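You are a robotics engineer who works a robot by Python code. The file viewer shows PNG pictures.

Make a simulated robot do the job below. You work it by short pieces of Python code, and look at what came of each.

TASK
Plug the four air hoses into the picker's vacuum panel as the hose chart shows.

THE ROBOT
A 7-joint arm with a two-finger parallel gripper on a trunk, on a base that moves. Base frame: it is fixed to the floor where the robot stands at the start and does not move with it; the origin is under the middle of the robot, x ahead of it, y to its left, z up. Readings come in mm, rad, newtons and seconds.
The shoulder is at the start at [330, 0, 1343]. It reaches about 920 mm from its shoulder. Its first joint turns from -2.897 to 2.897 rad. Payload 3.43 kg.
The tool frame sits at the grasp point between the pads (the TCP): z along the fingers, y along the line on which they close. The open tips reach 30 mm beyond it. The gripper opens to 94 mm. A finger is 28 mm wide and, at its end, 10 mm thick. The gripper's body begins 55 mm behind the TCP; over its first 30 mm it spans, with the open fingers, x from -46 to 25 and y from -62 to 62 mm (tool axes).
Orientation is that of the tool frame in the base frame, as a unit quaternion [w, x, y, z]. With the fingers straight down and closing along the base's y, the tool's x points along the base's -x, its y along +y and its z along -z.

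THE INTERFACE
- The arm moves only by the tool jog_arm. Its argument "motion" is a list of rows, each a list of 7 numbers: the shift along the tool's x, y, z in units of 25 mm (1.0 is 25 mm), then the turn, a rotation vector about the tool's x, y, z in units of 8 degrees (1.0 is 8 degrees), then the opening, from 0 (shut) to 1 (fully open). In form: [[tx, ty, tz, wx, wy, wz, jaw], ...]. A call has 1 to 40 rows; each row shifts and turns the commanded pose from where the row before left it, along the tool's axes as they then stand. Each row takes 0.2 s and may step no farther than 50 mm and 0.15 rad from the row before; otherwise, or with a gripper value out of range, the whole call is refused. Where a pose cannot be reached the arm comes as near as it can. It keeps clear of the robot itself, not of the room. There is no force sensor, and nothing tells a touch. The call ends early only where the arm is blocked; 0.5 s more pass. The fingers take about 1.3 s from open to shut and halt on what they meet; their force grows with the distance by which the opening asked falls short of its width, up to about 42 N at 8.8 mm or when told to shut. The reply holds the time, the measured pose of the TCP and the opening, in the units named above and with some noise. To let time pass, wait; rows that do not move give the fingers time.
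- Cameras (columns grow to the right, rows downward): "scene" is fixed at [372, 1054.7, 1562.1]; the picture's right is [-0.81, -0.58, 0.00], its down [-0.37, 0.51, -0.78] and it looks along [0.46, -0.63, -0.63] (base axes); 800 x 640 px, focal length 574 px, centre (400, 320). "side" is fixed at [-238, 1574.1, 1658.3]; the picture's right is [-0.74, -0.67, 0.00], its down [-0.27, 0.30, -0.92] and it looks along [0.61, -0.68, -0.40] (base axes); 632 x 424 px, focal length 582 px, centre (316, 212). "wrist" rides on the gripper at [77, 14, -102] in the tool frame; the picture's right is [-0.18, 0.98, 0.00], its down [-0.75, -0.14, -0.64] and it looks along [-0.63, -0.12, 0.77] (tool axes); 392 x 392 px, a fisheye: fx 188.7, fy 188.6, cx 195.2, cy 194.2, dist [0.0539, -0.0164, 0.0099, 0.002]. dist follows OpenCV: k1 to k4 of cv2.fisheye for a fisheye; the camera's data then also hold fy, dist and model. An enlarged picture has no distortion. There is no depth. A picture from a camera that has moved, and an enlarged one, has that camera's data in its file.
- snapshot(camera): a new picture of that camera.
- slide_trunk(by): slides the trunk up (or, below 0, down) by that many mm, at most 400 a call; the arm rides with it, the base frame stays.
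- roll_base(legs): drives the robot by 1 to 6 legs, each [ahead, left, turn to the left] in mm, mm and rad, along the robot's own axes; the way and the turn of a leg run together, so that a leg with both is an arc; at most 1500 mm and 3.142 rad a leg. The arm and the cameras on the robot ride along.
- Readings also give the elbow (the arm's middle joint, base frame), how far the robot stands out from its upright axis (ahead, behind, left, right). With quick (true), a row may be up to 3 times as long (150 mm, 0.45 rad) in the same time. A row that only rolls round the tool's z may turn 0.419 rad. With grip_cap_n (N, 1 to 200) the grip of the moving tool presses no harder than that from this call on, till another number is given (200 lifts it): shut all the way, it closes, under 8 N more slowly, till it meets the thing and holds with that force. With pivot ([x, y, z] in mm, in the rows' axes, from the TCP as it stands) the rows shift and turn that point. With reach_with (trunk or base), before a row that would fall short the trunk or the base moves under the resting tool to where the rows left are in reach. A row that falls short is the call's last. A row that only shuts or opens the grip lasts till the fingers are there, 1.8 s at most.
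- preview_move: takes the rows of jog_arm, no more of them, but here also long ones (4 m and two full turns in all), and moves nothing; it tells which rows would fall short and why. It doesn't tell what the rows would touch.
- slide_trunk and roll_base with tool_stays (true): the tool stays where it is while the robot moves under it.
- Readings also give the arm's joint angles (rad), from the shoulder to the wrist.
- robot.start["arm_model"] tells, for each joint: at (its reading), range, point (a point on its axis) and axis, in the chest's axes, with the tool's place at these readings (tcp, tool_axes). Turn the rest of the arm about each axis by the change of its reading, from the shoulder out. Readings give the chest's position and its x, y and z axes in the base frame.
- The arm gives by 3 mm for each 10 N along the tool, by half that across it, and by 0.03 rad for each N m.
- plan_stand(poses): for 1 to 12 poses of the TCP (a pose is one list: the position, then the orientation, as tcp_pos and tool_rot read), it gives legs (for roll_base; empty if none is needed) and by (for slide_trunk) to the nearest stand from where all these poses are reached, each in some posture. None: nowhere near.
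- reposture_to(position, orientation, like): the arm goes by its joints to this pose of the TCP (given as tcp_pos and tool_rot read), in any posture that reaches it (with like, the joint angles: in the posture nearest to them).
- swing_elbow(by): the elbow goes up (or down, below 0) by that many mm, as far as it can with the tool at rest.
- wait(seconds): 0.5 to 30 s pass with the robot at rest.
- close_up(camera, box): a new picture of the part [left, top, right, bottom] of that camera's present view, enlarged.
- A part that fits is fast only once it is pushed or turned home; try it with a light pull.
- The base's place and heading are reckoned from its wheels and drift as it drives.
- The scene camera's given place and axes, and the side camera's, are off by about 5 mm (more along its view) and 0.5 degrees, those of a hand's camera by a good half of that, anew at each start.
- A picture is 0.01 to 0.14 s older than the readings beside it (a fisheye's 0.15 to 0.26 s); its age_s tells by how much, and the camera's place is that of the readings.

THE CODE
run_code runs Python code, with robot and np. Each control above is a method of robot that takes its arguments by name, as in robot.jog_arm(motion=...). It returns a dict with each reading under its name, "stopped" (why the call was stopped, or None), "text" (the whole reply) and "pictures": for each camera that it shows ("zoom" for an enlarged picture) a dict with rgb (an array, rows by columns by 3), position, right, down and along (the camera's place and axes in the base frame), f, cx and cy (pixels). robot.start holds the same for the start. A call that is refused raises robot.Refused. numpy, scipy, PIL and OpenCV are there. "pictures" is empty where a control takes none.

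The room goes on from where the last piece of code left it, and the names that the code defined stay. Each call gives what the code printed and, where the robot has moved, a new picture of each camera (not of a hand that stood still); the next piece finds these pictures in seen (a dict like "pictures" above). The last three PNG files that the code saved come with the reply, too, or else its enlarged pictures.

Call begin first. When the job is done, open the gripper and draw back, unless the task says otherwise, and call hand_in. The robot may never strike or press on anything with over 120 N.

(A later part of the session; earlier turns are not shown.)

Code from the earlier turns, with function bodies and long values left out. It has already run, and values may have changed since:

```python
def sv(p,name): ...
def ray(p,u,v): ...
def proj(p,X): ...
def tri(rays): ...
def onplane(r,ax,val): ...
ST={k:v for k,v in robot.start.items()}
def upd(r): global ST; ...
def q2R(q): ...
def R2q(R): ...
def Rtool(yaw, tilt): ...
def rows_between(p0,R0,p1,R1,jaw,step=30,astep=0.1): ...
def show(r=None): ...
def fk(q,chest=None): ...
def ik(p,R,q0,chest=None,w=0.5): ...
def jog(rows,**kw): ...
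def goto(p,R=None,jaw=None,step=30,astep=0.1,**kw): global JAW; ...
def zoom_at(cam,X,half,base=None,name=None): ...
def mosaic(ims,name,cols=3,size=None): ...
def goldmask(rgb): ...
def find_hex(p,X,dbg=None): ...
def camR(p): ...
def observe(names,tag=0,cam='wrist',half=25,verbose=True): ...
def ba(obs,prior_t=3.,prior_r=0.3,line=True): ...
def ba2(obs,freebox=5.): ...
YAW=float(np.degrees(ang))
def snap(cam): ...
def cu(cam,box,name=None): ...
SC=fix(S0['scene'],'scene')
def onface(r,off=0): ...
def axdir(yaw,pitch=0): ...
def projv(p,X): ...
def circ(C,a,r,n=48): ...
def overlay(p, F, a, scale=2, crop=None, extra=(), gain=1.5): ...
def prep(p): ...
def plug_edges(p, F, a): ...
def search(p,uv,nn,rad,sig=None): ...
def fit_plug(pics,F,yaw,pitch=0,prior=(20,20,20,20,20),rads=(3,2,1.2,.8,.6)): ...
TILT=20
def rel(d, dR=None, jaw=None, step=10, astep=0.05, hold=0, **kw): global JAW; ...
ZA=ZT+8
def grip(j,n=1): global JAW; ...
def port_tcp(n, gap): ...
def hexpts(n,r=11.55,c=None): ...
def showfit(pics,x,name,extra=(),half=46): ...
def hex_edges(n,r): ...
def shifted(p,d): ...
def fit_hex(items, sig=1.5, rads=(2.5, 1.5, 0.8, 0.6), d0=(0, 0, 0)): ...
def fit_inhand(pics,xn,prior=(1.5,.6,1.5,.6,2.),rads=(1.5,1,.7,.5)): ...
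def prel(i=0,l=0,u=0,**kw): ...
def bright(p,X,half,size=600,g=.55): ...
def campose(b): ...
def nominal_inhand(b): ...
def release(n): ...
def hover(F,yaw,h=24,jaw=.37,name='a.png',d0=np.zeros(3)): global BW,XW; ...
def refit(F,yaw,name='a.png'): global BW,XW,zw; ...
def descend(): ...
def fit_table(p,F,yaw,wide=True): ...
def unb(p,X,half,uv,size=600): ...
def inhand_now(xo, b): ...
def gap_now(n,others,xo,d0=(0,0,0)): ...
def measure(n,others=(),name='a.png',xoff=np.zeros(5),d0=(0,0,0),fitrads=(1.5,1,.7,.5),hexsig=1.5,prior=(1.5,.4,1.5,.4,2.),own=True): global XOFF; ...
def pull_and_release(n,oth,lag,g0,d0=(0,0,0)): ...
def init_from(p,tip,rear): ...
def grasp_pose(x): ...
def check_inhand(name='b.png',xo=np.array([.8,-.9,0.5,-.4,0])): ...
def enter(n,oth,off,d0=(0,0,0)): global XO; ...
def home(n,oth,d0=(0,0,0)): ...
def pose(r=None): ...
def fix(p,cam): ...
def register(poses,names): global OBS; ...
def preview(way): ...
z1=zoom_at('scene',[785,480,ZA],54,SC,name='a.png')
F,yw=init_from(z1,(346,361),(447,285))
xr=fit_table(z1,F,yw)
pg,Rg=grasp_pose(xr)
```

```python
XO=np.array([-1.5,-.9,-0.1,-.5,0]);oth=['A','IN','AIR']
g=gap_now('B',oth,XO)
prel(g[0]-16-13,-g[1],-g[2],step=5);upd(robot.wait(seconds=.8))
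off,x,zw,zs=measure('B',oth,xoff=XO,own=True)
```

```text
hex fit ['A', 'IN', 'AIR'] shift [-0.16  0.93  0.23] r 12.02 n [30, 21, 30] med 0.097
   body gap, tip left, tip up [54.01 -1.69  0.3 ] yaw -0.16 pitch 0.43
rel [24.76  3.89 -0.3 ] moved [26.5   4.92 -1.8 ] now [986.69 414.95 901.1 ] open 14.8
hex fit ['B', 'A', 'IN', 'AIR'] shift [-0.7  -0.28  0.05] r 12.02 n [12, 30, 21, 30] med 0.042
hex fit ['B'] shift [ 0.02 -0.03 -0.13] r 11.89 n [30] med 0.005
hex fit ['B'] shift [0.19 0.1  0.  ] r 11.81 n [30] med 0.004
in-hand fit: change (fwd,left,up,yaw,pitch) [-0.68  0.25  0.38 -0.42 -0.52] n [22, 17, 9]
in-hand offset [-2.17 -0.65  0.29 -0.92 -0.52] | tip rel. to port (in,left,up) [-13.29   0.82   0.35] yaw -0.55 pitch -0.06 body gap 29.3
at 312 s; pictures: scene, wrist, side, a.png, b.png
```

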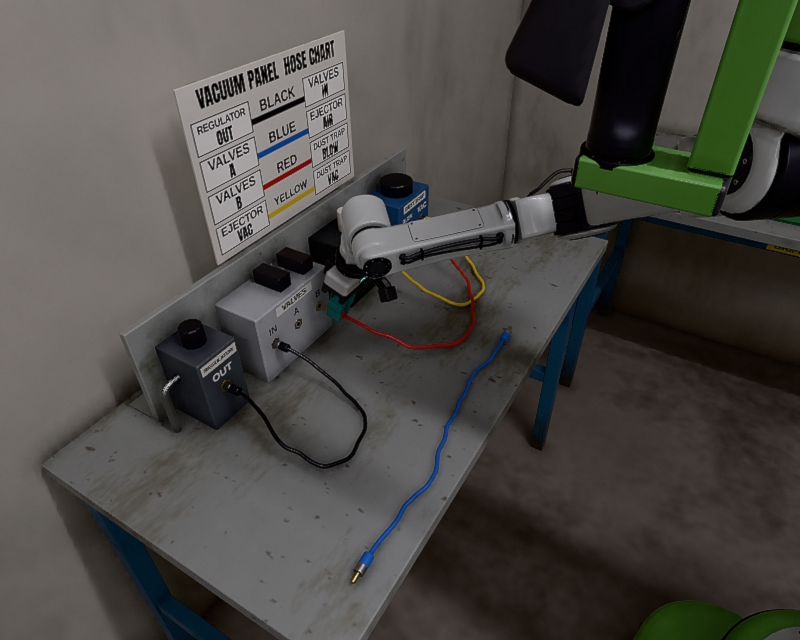

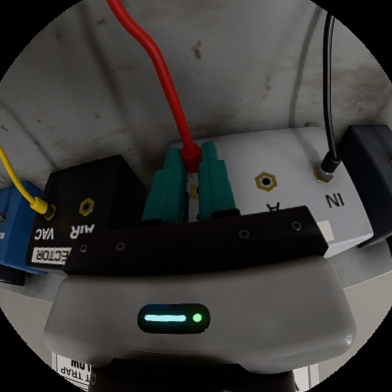

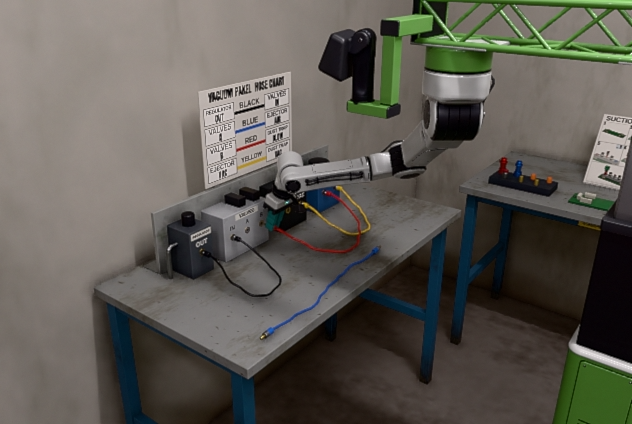

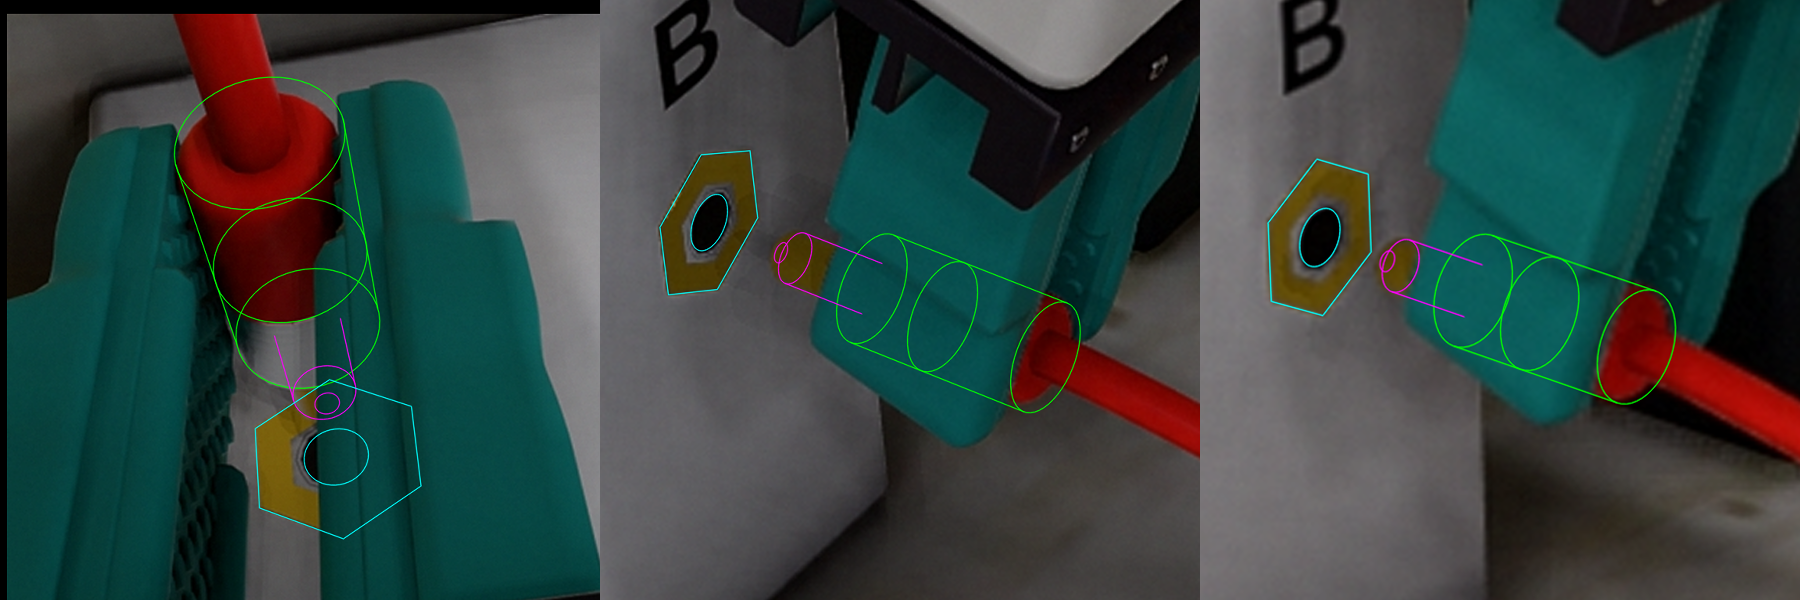

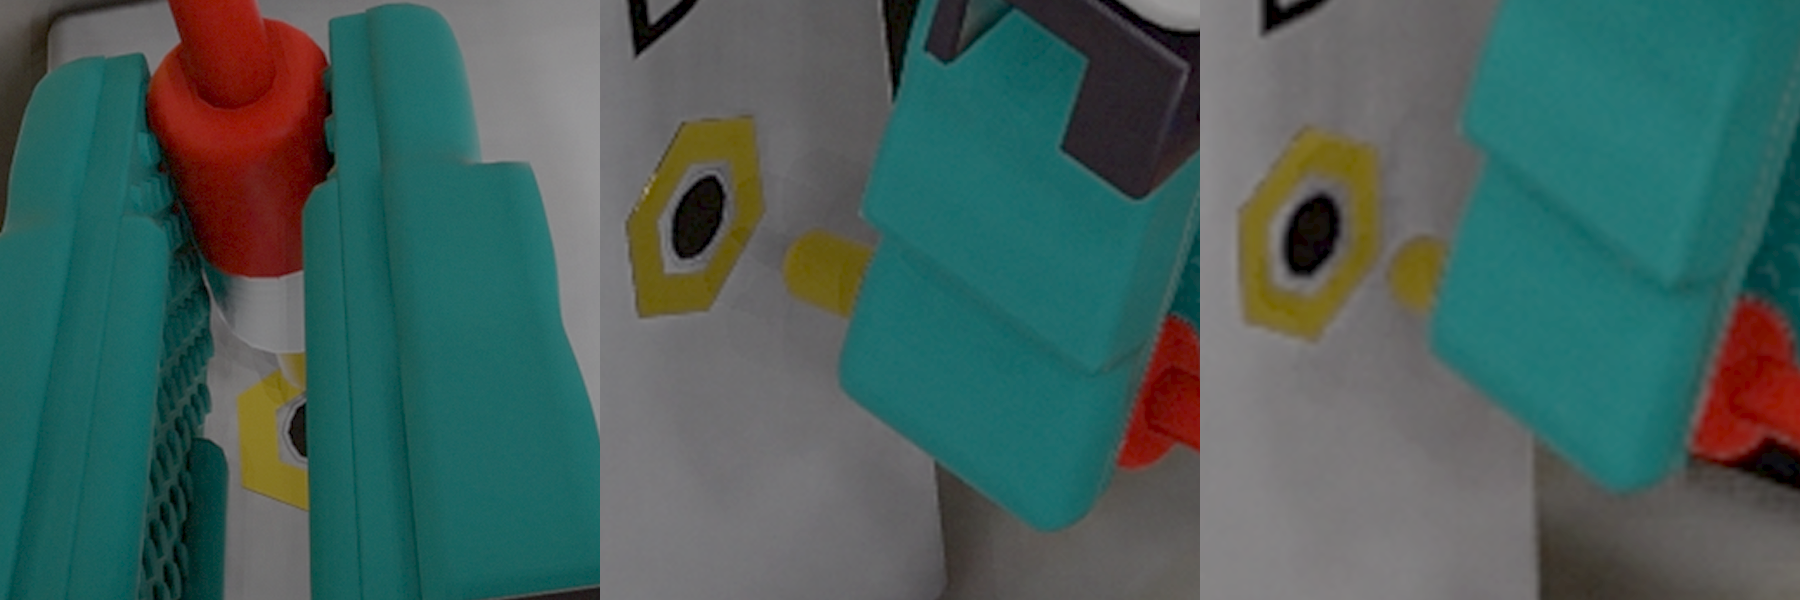

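```python
_=enter('B',oth,off)
```

```text
rel [ 9.82  0.05 -0.35] moved [ 9.   -0.69 -1.6 ] now [995.49 414.26 899.3 ] open 14.8
hex fit ['A', 'IN', 'AIR'] shift [ 0.35  0.31 -0.01] r 12.05 n [30, 21, 30] med 0.053
   body gap, tip left, tip up [19.52 -0.76 -0.3 ] yaw -0.56 pitch -0.18
rel [-0.05  0.6   0.24] moved [1.2 2.3 1. ] now [996.59 416.66 900.4 ] open 14.8
rel [9.48 0.84 0.  ] moved [ 8.6  -0.59 -0.2 ] now [1005.19  416.07  900.2 ] open 14.8
hex fit ['A', 'IN', 'AIR'] shift [-0.11  2.23 -0.15] r 12.01 n [30, 19, 30] med 0.138
in-hand offset [-2.17 -0.65  0.29 -0.92 -0.52] | tip rel. to port (in,left,up) [ 5.73  0.14 -0.19] yaw -0.88 pitch -0.59 body gap 10.3
at 316 s; pictures: scene, wrist, side, a.png, b.png
```

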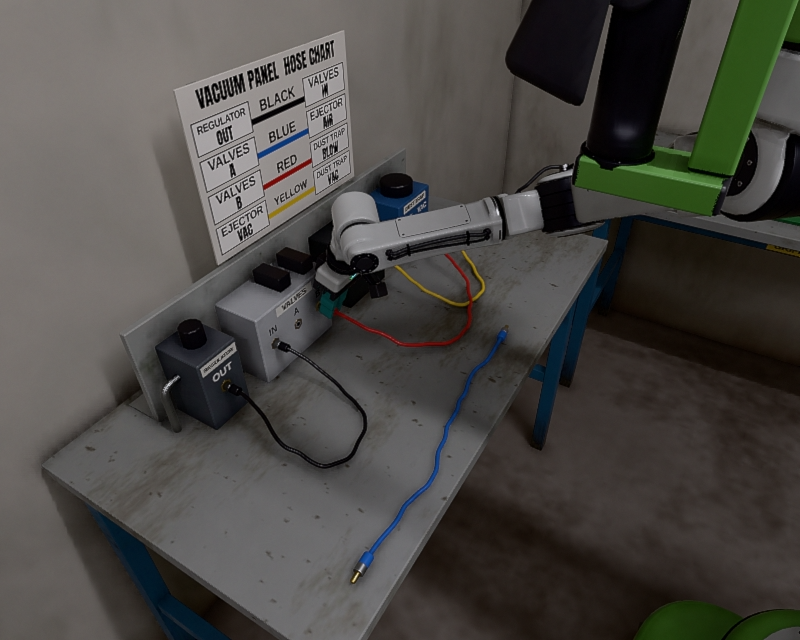

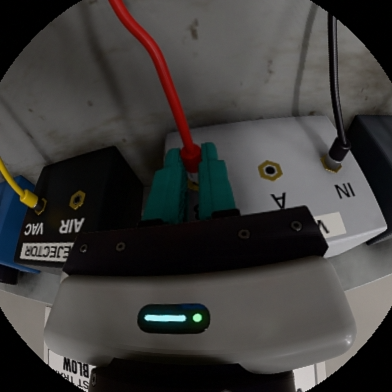

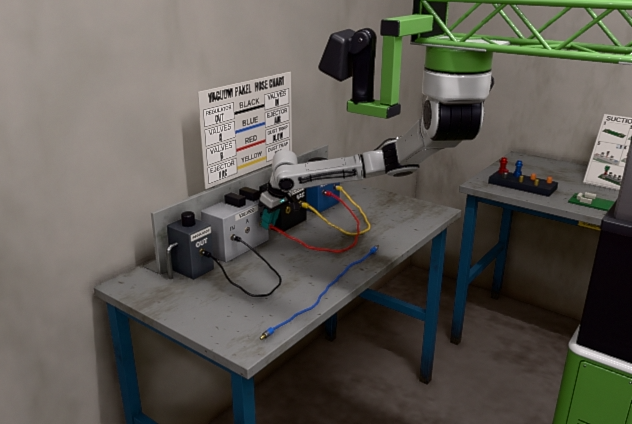

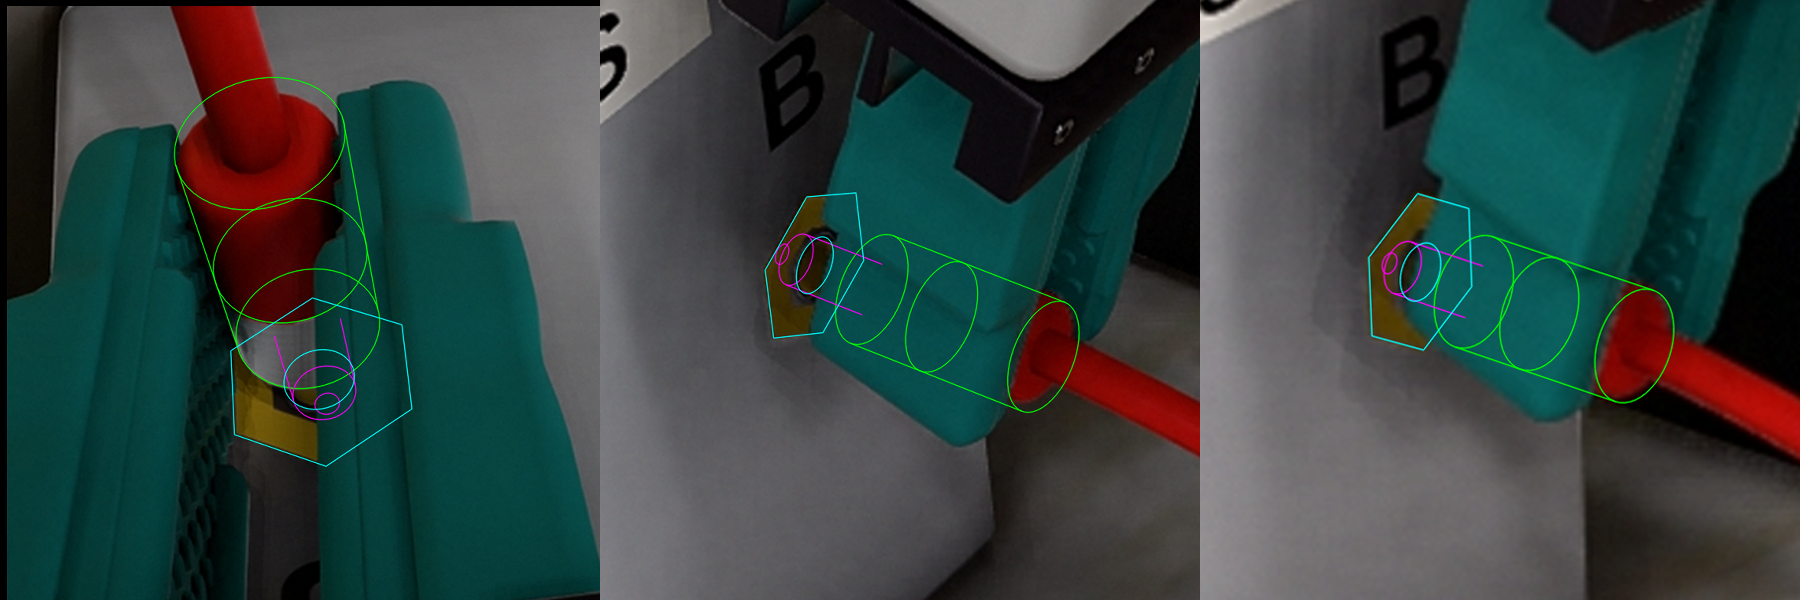

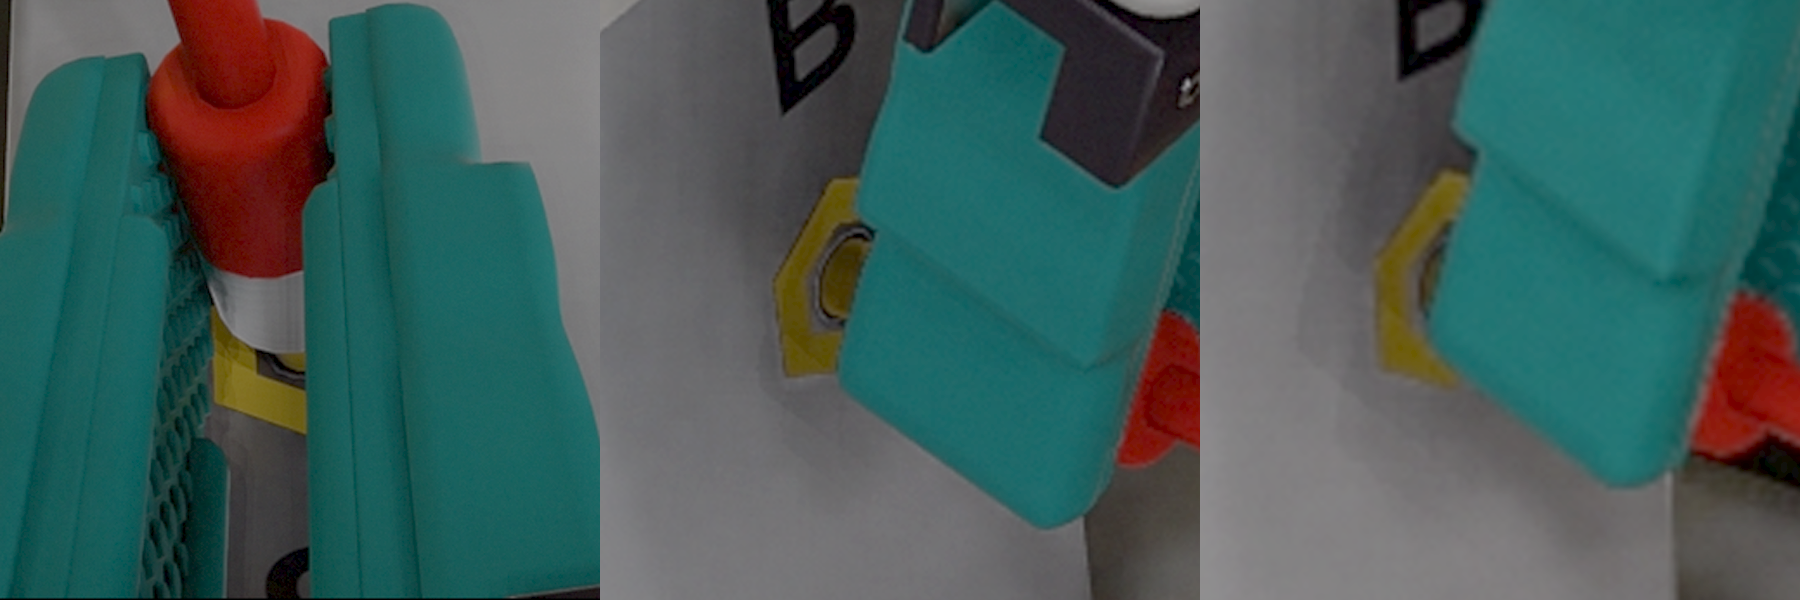

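```python
home('B',oth)
```

```text
rel [7.97 0.71 0.  ] moved [5.5 0.6 0.5] now [1010.79  416.67  900.6 ] open 14.8
hex fit ['A', 'IN', 'AIR'] shift [-1.53  1.03  0.42] r 12.02 n [30, 21, 30] med 0.036
   body gap, tip left, tip up [ 4.87 -0.08 -0.03] yaw -0.56 pitch -0.83
rel [4.98 0.44 0.  ] moved [4.5 0.1 0.1] now [1015.29  416.77  900.7 ] open 14.7
hex fit ['A', 'IN', 'AIR'] shift [0.05 1.8  0.01] r 12.02 n [30, 21, 30] med 0.109
   body gap, tip left, tip up [ 0.43  0.12 -0.21] yaw -0.77 pitch -0.94
rel [1.99 0.18 0.  ] moved [0.1 0.1 0.1] now [1015.39  416.87  900.8 ] open 14.7
hex fit ['A', 'IN', 'AIR'] shift [ 0.71  0.28 -0.18] r 12.03 n [30, 21, 30] med 0.119
   body gap, tip left, tip up [ 0.5   0.04 -0.22] yaw -0.71 pitch -1.18
gaps [np.float64(4.870853893999733), np.float64(0.4348650347968734), np.float64(0.495197741659364)] commanded -5.0
rel [-7.07 -0.63  0.  ] moved [-0.4 -0.1 -0.5] now [1015.09  416.77  900.4 ] open 14.7
hex fit ['A', 'IN', 'AIR'] shift [-0.57  0.21  0.32] r 12.03 n [30, 21, 30] med 0.062
   body gap, tip left, tip up [ 0.51  0.11 -0.11] yaw -0.72 pitch -0.31
rel [1.59 0.14 0.  ] moved [0.  0.  0.1] now [1015.09  416.77  900.5 ] open 14.7
opening 33.6 [1016.1, 418.1, 898.4]
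rel [-17.93  -1.59  42.  ] moved [-17.6   -1.81  43.9 ] now [997.99 416.16 942.2 ] open 33.6
rel [-44.82  -3.97  25.  ] moved [-46.    -3.63  27.3 ] now [951.99 412.53 969.5 ] open 33.6
at 329 s; pictures: scene, wrist, side, a.png, b.png
```

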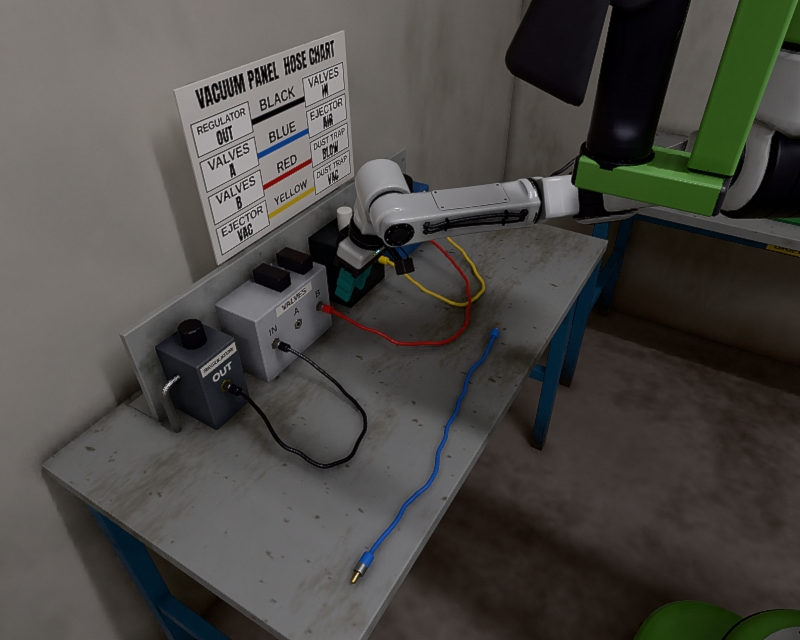

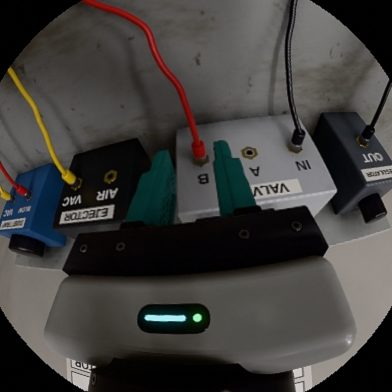

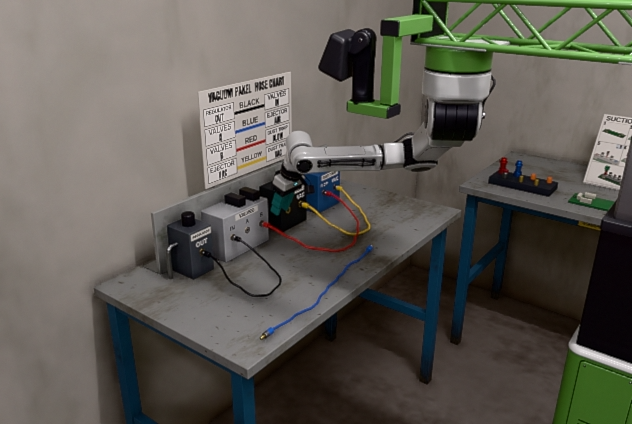

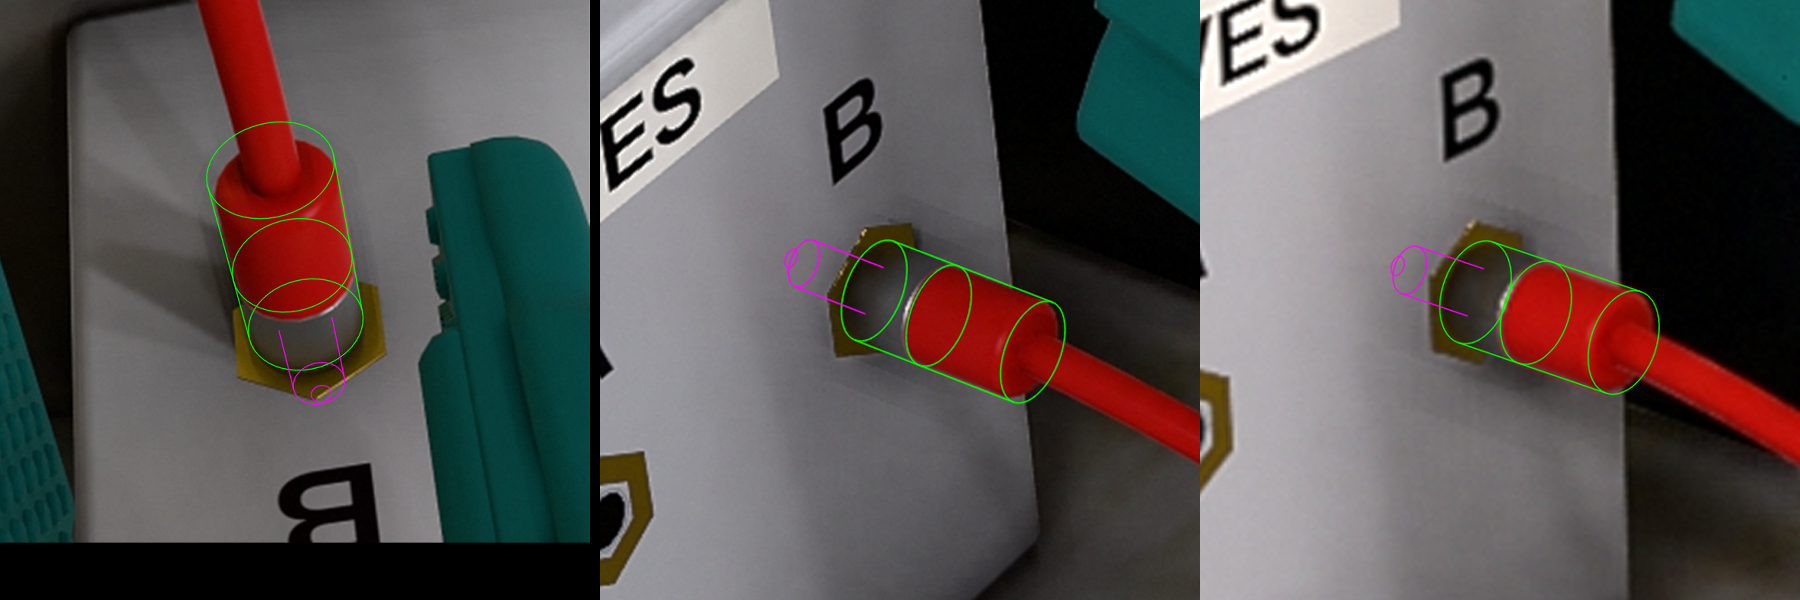

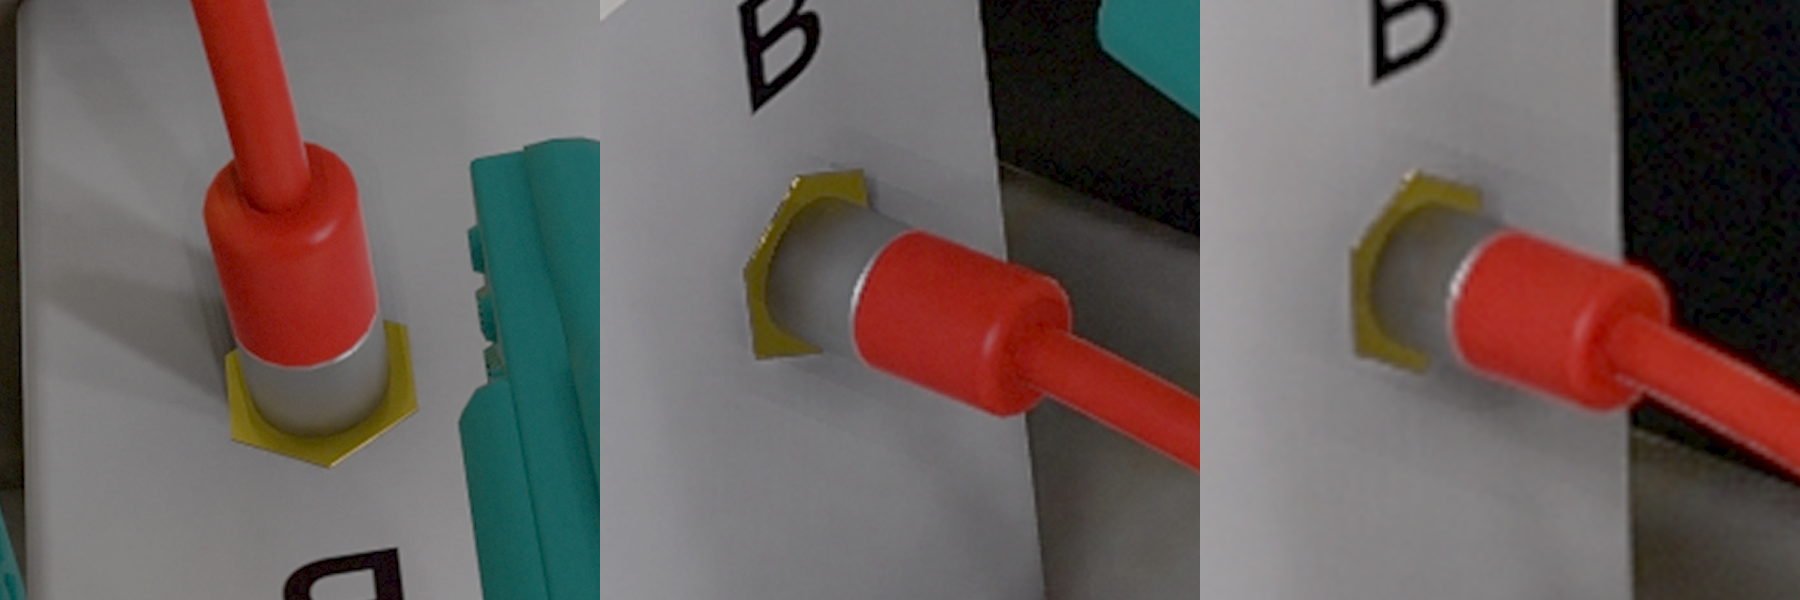

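```python
goto([850,330,985],Rtool(-30,TILT),step=25)
X=onplane(ray(SC,494,332),2,ZA);print(X)
za=zoom_at('scene',X,54,SC);upd(robot.wait(seconds=4));z3=zoom_at('scene',X,54,SC)
sv(za,'a.png');sv(z3,'b.png')
```

```text
goto [850. 330. 985.] err [ 0.05 -1.14 -0.1 ] rot err deg [-0.14  0.    0.11] open 33.6
[756.12 214.51 809.  ]
at 335 s; pictures: scene, wrist, side, a.png, b.png
```

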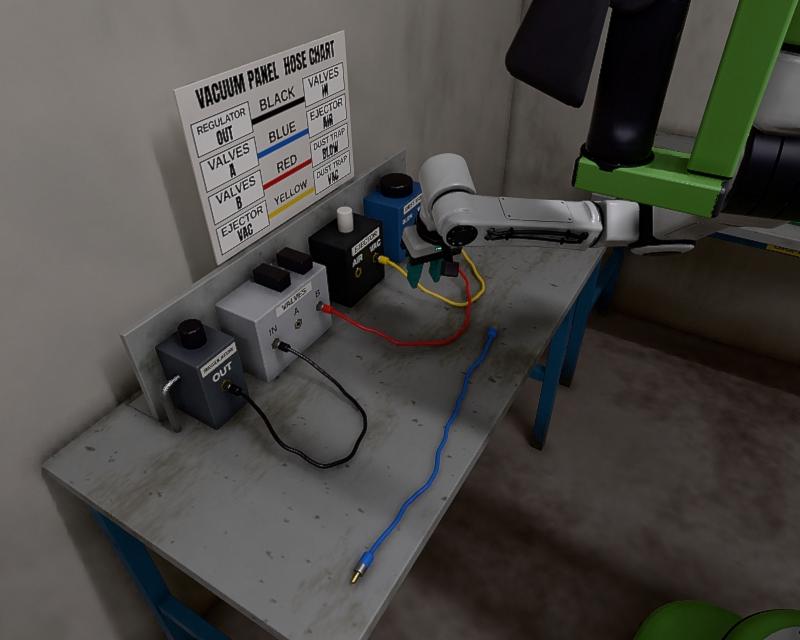

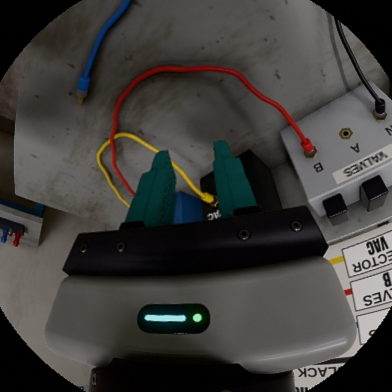

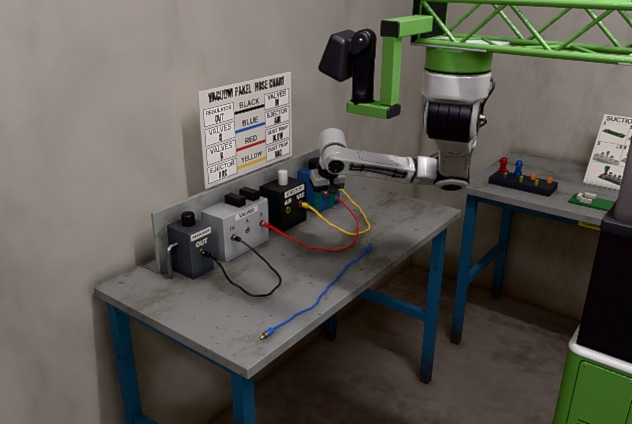

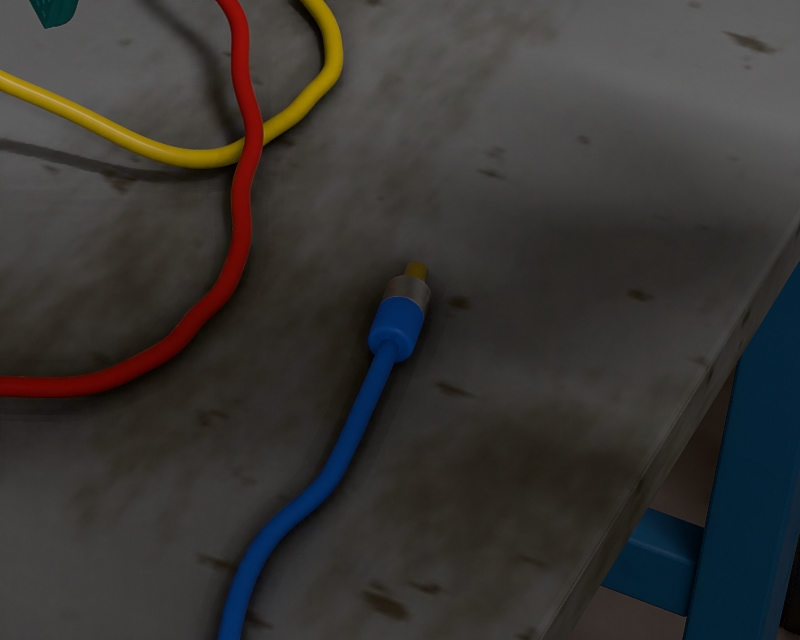

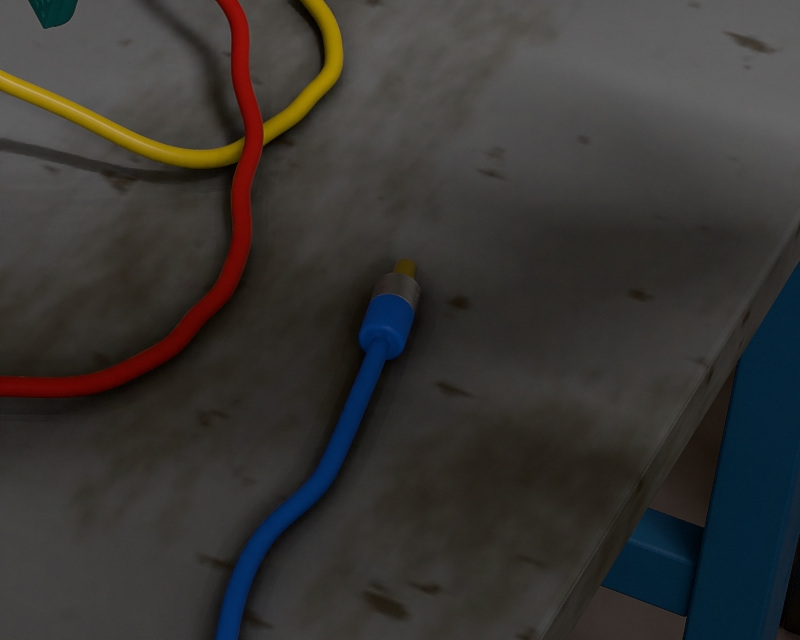

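```python
F,yw=init_from(z3,(405,268),(380,341));xb=fit_table(z3,F,yw);t0=ST['clock']
F0,yw0=init_from(za,(416,270),(390,344));xa=fit_table(za,F0,yw0)
vel=(xb[:3]-xa[:3])/4.2;print('vel',vel)
pg,Rg=grasp_pose(xb)
goto(pg+vel*5+[0,0,80],Rg,step=28,astep=.12)
goto(pg+vel*6+[0,0,24],Rg,jaw=.4,step=18);upd(robot.wait(seconds=.5))
Fp=xb[:3]+vel*(ST['clock']-t0+.5);print('pred',Fp)
refit(Fp,xb[3]+1)
x1=XW.copy();x2=fit_table(zw,XW[:3],XW[3],wide=False)
ok=np.linalg.norm(XW[:3]-Fp)<5 and abs(XW[3]-xb[3])<5 and np.linalg.norm(x2[:3]-x1[:3])<1.5
print('ok',ok)
if ok:
    XW[:3]+=vel*2.5
    descend();grip(0.0)
    rel([0,0,45],step=8);upd(robot.wait(seconds=.5));check_inhand('b.png')
show()
```

```text
length 41.58266294849567
plug fit [763.25 200.86 809.   -72.76  -0.02] n [64] med res mm 0.009
on table [763.25 200.86 809.   -72.76   0.  ]
length 42.18196920623314
plug fit [759.6  200.04 809.   -73.72  -0.09] n [64] med res mm 0.03
on table [759.6  200.04 809.   -73.72   0.  ]
vel [0.87 0.2  0.  ]
goto [759.73 227.15 914.2 ] err [-0.41 -1.54 -0.4 ] rot err deg [ 0.1   0.42 -0.42] open 33.6
goto [760.6  227.34 858.2 ] err [-0.18  1.36  0.4 ] rot err deg [ 0.06 -0.04  0.33] open 37.8
pred [766.8  201.66 809.  ]
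plug fit [765.55 203.04 809.   -71.77  -0.01] n [64] med res mm 0.078
on table [765.55 203.03 809.   -71.77   0.  ]
plug fit [765.55 203.04 809.   -71.78  -0.01] n [64] med res mm 0.075
on table [765.55 203.04 809.   -71.78   0.  ]
ok True
descend [ -2.06   0.47 -24.75] dyaw 0.63
rel [-2.06  0.47  0.  ] moved [-2.4  2.1 -0.5] now [758.01 231.   858.3 ] open 37.8
rel [  0.     0.   -24.75] moved [  2.3  -1.2 -25.3] now [760.31 229.81 833.  ] open 37.8
opening 14.7 [760.9, 230.2, 832.9]
rel [ 0.  0. 45.] moved [-1.8 -0.2 45. ] now [758.71 229.7  877.8 ] open 14.7
clock 344.1; tcp_pos [759.2, 229.9, 877.9]; tool_rot [0.141, 0.578, 0.797, -0.102]; opening 14.7; joint angles [1.7, 0.707, -1.97, 1.99, 0.297, -1.716, 1.74]; elbow [409.8, 205.2, 1051.6]; trunk travel left (down, up) [-539.0, 71.0]; robot x, y, heading [57.9, 405.0, 0.087]; chest position [385.9, 434.8, 1343.5];
at 344 s; pictures: scene, wrist, side, a.png, b.png
```

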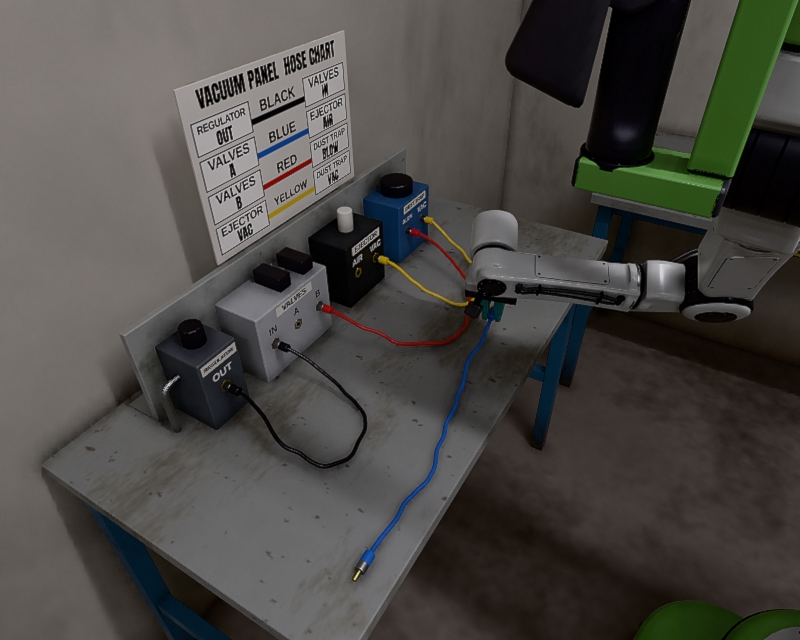

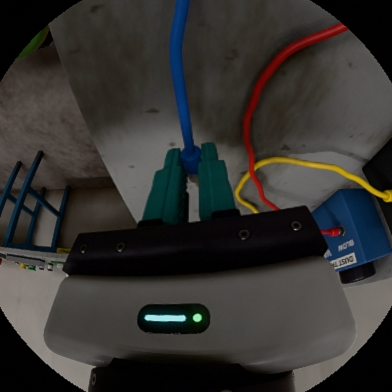

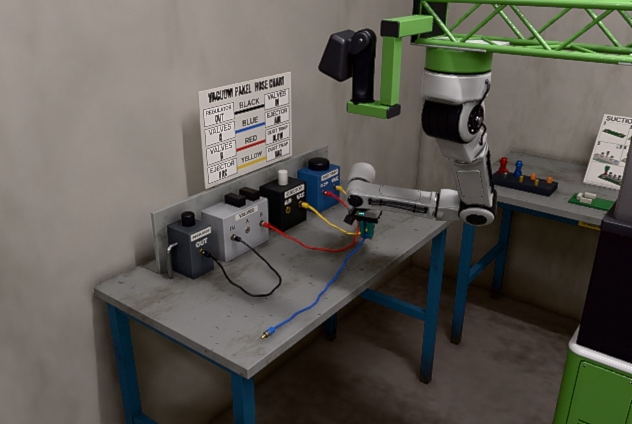

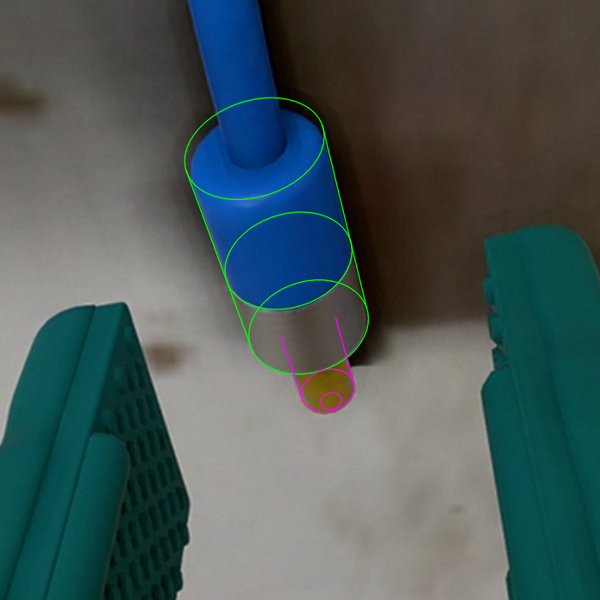

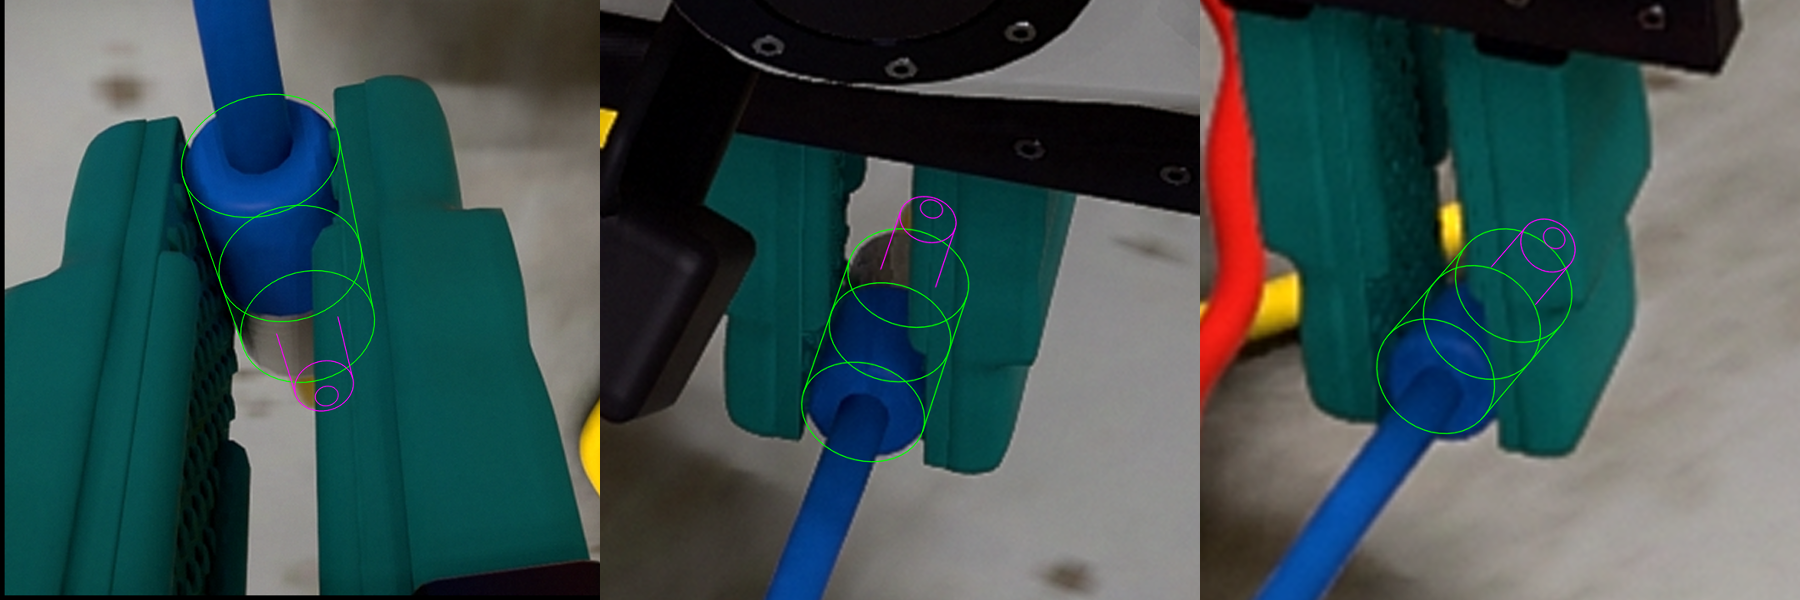

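```python
goto([800,270,960],Rtool(-50,TILT),step=14,astep=.07)
goto([900,285,975],Rtool(-15,TILT),step=14,astep=.07)
goto(port_tcp('AIR',35)+[0,0,45],Rtool(YAW+.5,TILT),step=12,astep=.07)
goto(port_tcp('AIR',35),Rtool(YAW+.5,TILT),step=10);upd(robot.wait(seconds=.8));check_inhand('b.png')
```

```text
goto [800. 270. 960.] err [-0.21  0.33 -0.7 ] rot err deg [ 0.04 -0.11 -0.16] open 14.7
goto [900. 285. 975.] err [ 0.48 -0.7   1.9 ] rot err deg [ 0.12  0.13 -0.11] open 14.7
goto [974.46 276.08 946.59] err [ 1.12 -0.13 -0.38] rot err deg [-0.07 -0.06  0.17] open 14.7
goto [974.46 276.08 901.59] err [-1.98  0.37 -1.68] rot err deg [-0.18 -0.06  0.15] open 14.7
at 354 s; pictures: scene, wrist, side, b.png
```

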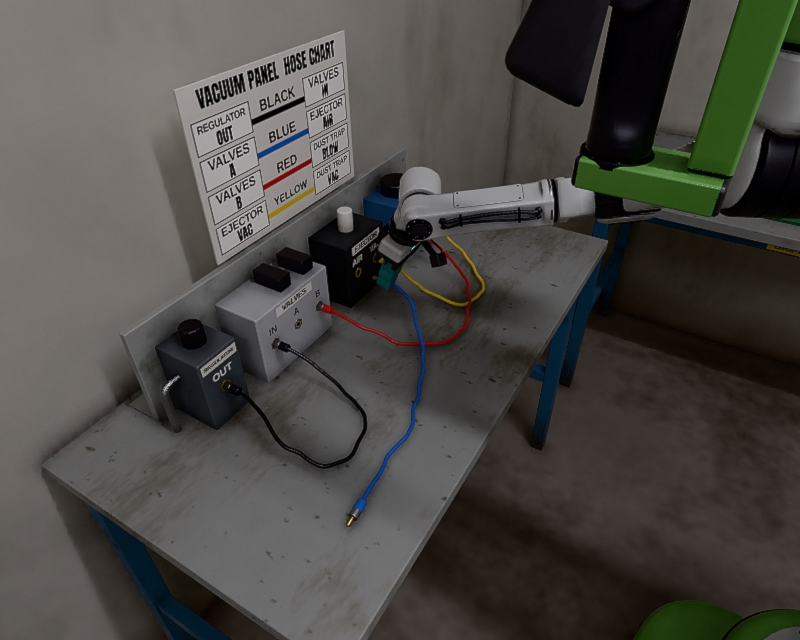

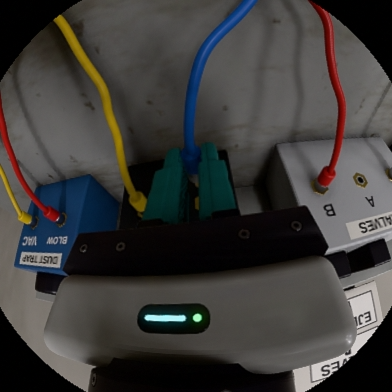

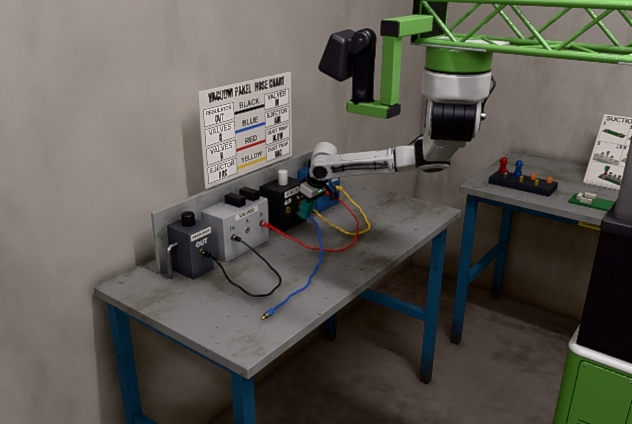

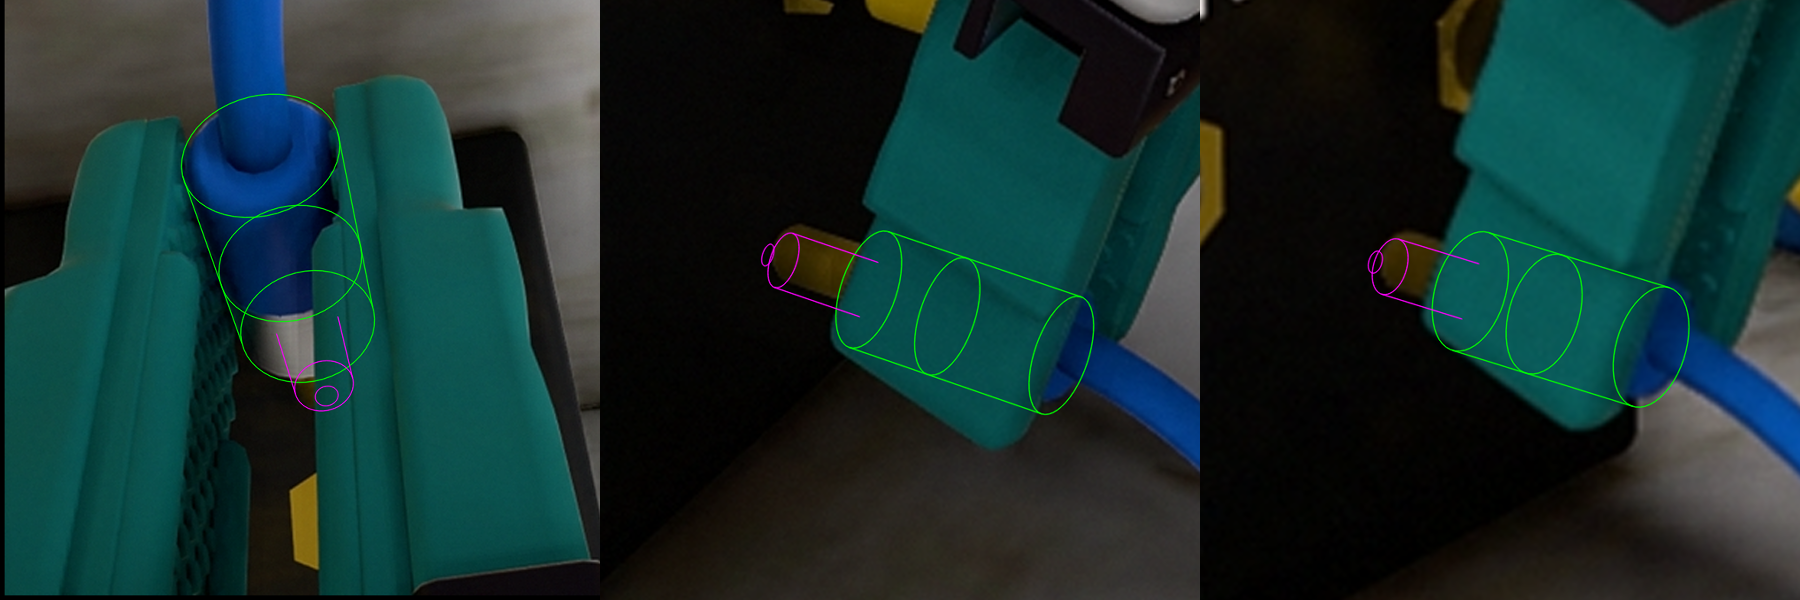

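```python
XO=np.array([0,-.9,0.3,-.6,0]);oth=['A','B','BLOW']
g=gap_now('AIR',oth,XO)
prel(g[0]-16-13,-g[1],-g[2],step=5);upd(robot.wait(seconds=.8))
oth=['A','B','BLOW','VAC']
off,x,zw,zs=measure('AIR',oth,xoff=XO,own=True)
```

```text
hex fit ['A', 'B', 'BLOW'] shift [-0.12  0.15  0.81] r 11.91 n [30, 21, 21] med 0.101
   body gap, tip left, tip up [52.22  0.32  0.13] yaw 0.07 pitch -0.0
rel [23.16  1.73 -0.13] moved [23.3   1.52  1.1 ] now [995.78 277.76 901.1 ] open 14.7
hex fit ['AIR', 'A', 'B', 'BLOW', 'VAC'] shift [0.55 1.47 0.29] r 11.93 n [10, 30, 21, 21, 21] med 0.108
hex fit ['AIR'] shift [-0.   -0.11 -0.06] r 12.11 n [30] med 0.076
hex fit ['AIR'] shift [ 0.12 -0.01  0.06] r 12.24 n [30] med 0.138
in-hand fit: change (fwd,left,up,yaw,pitch) [-1.18  0.2   0.99  0.38  0.48] n [18, 21, 12]
in-hand offset [-1.18 -0.69  1.29 -0.22  0.48] | tip rel. to port (in,left,up) [-14.25   0.23   1.22] yaw 0.49 pitch 0.43 body gap 30.2
at 356 s; pictures: scene, wrist, side, a.png, b.png
```

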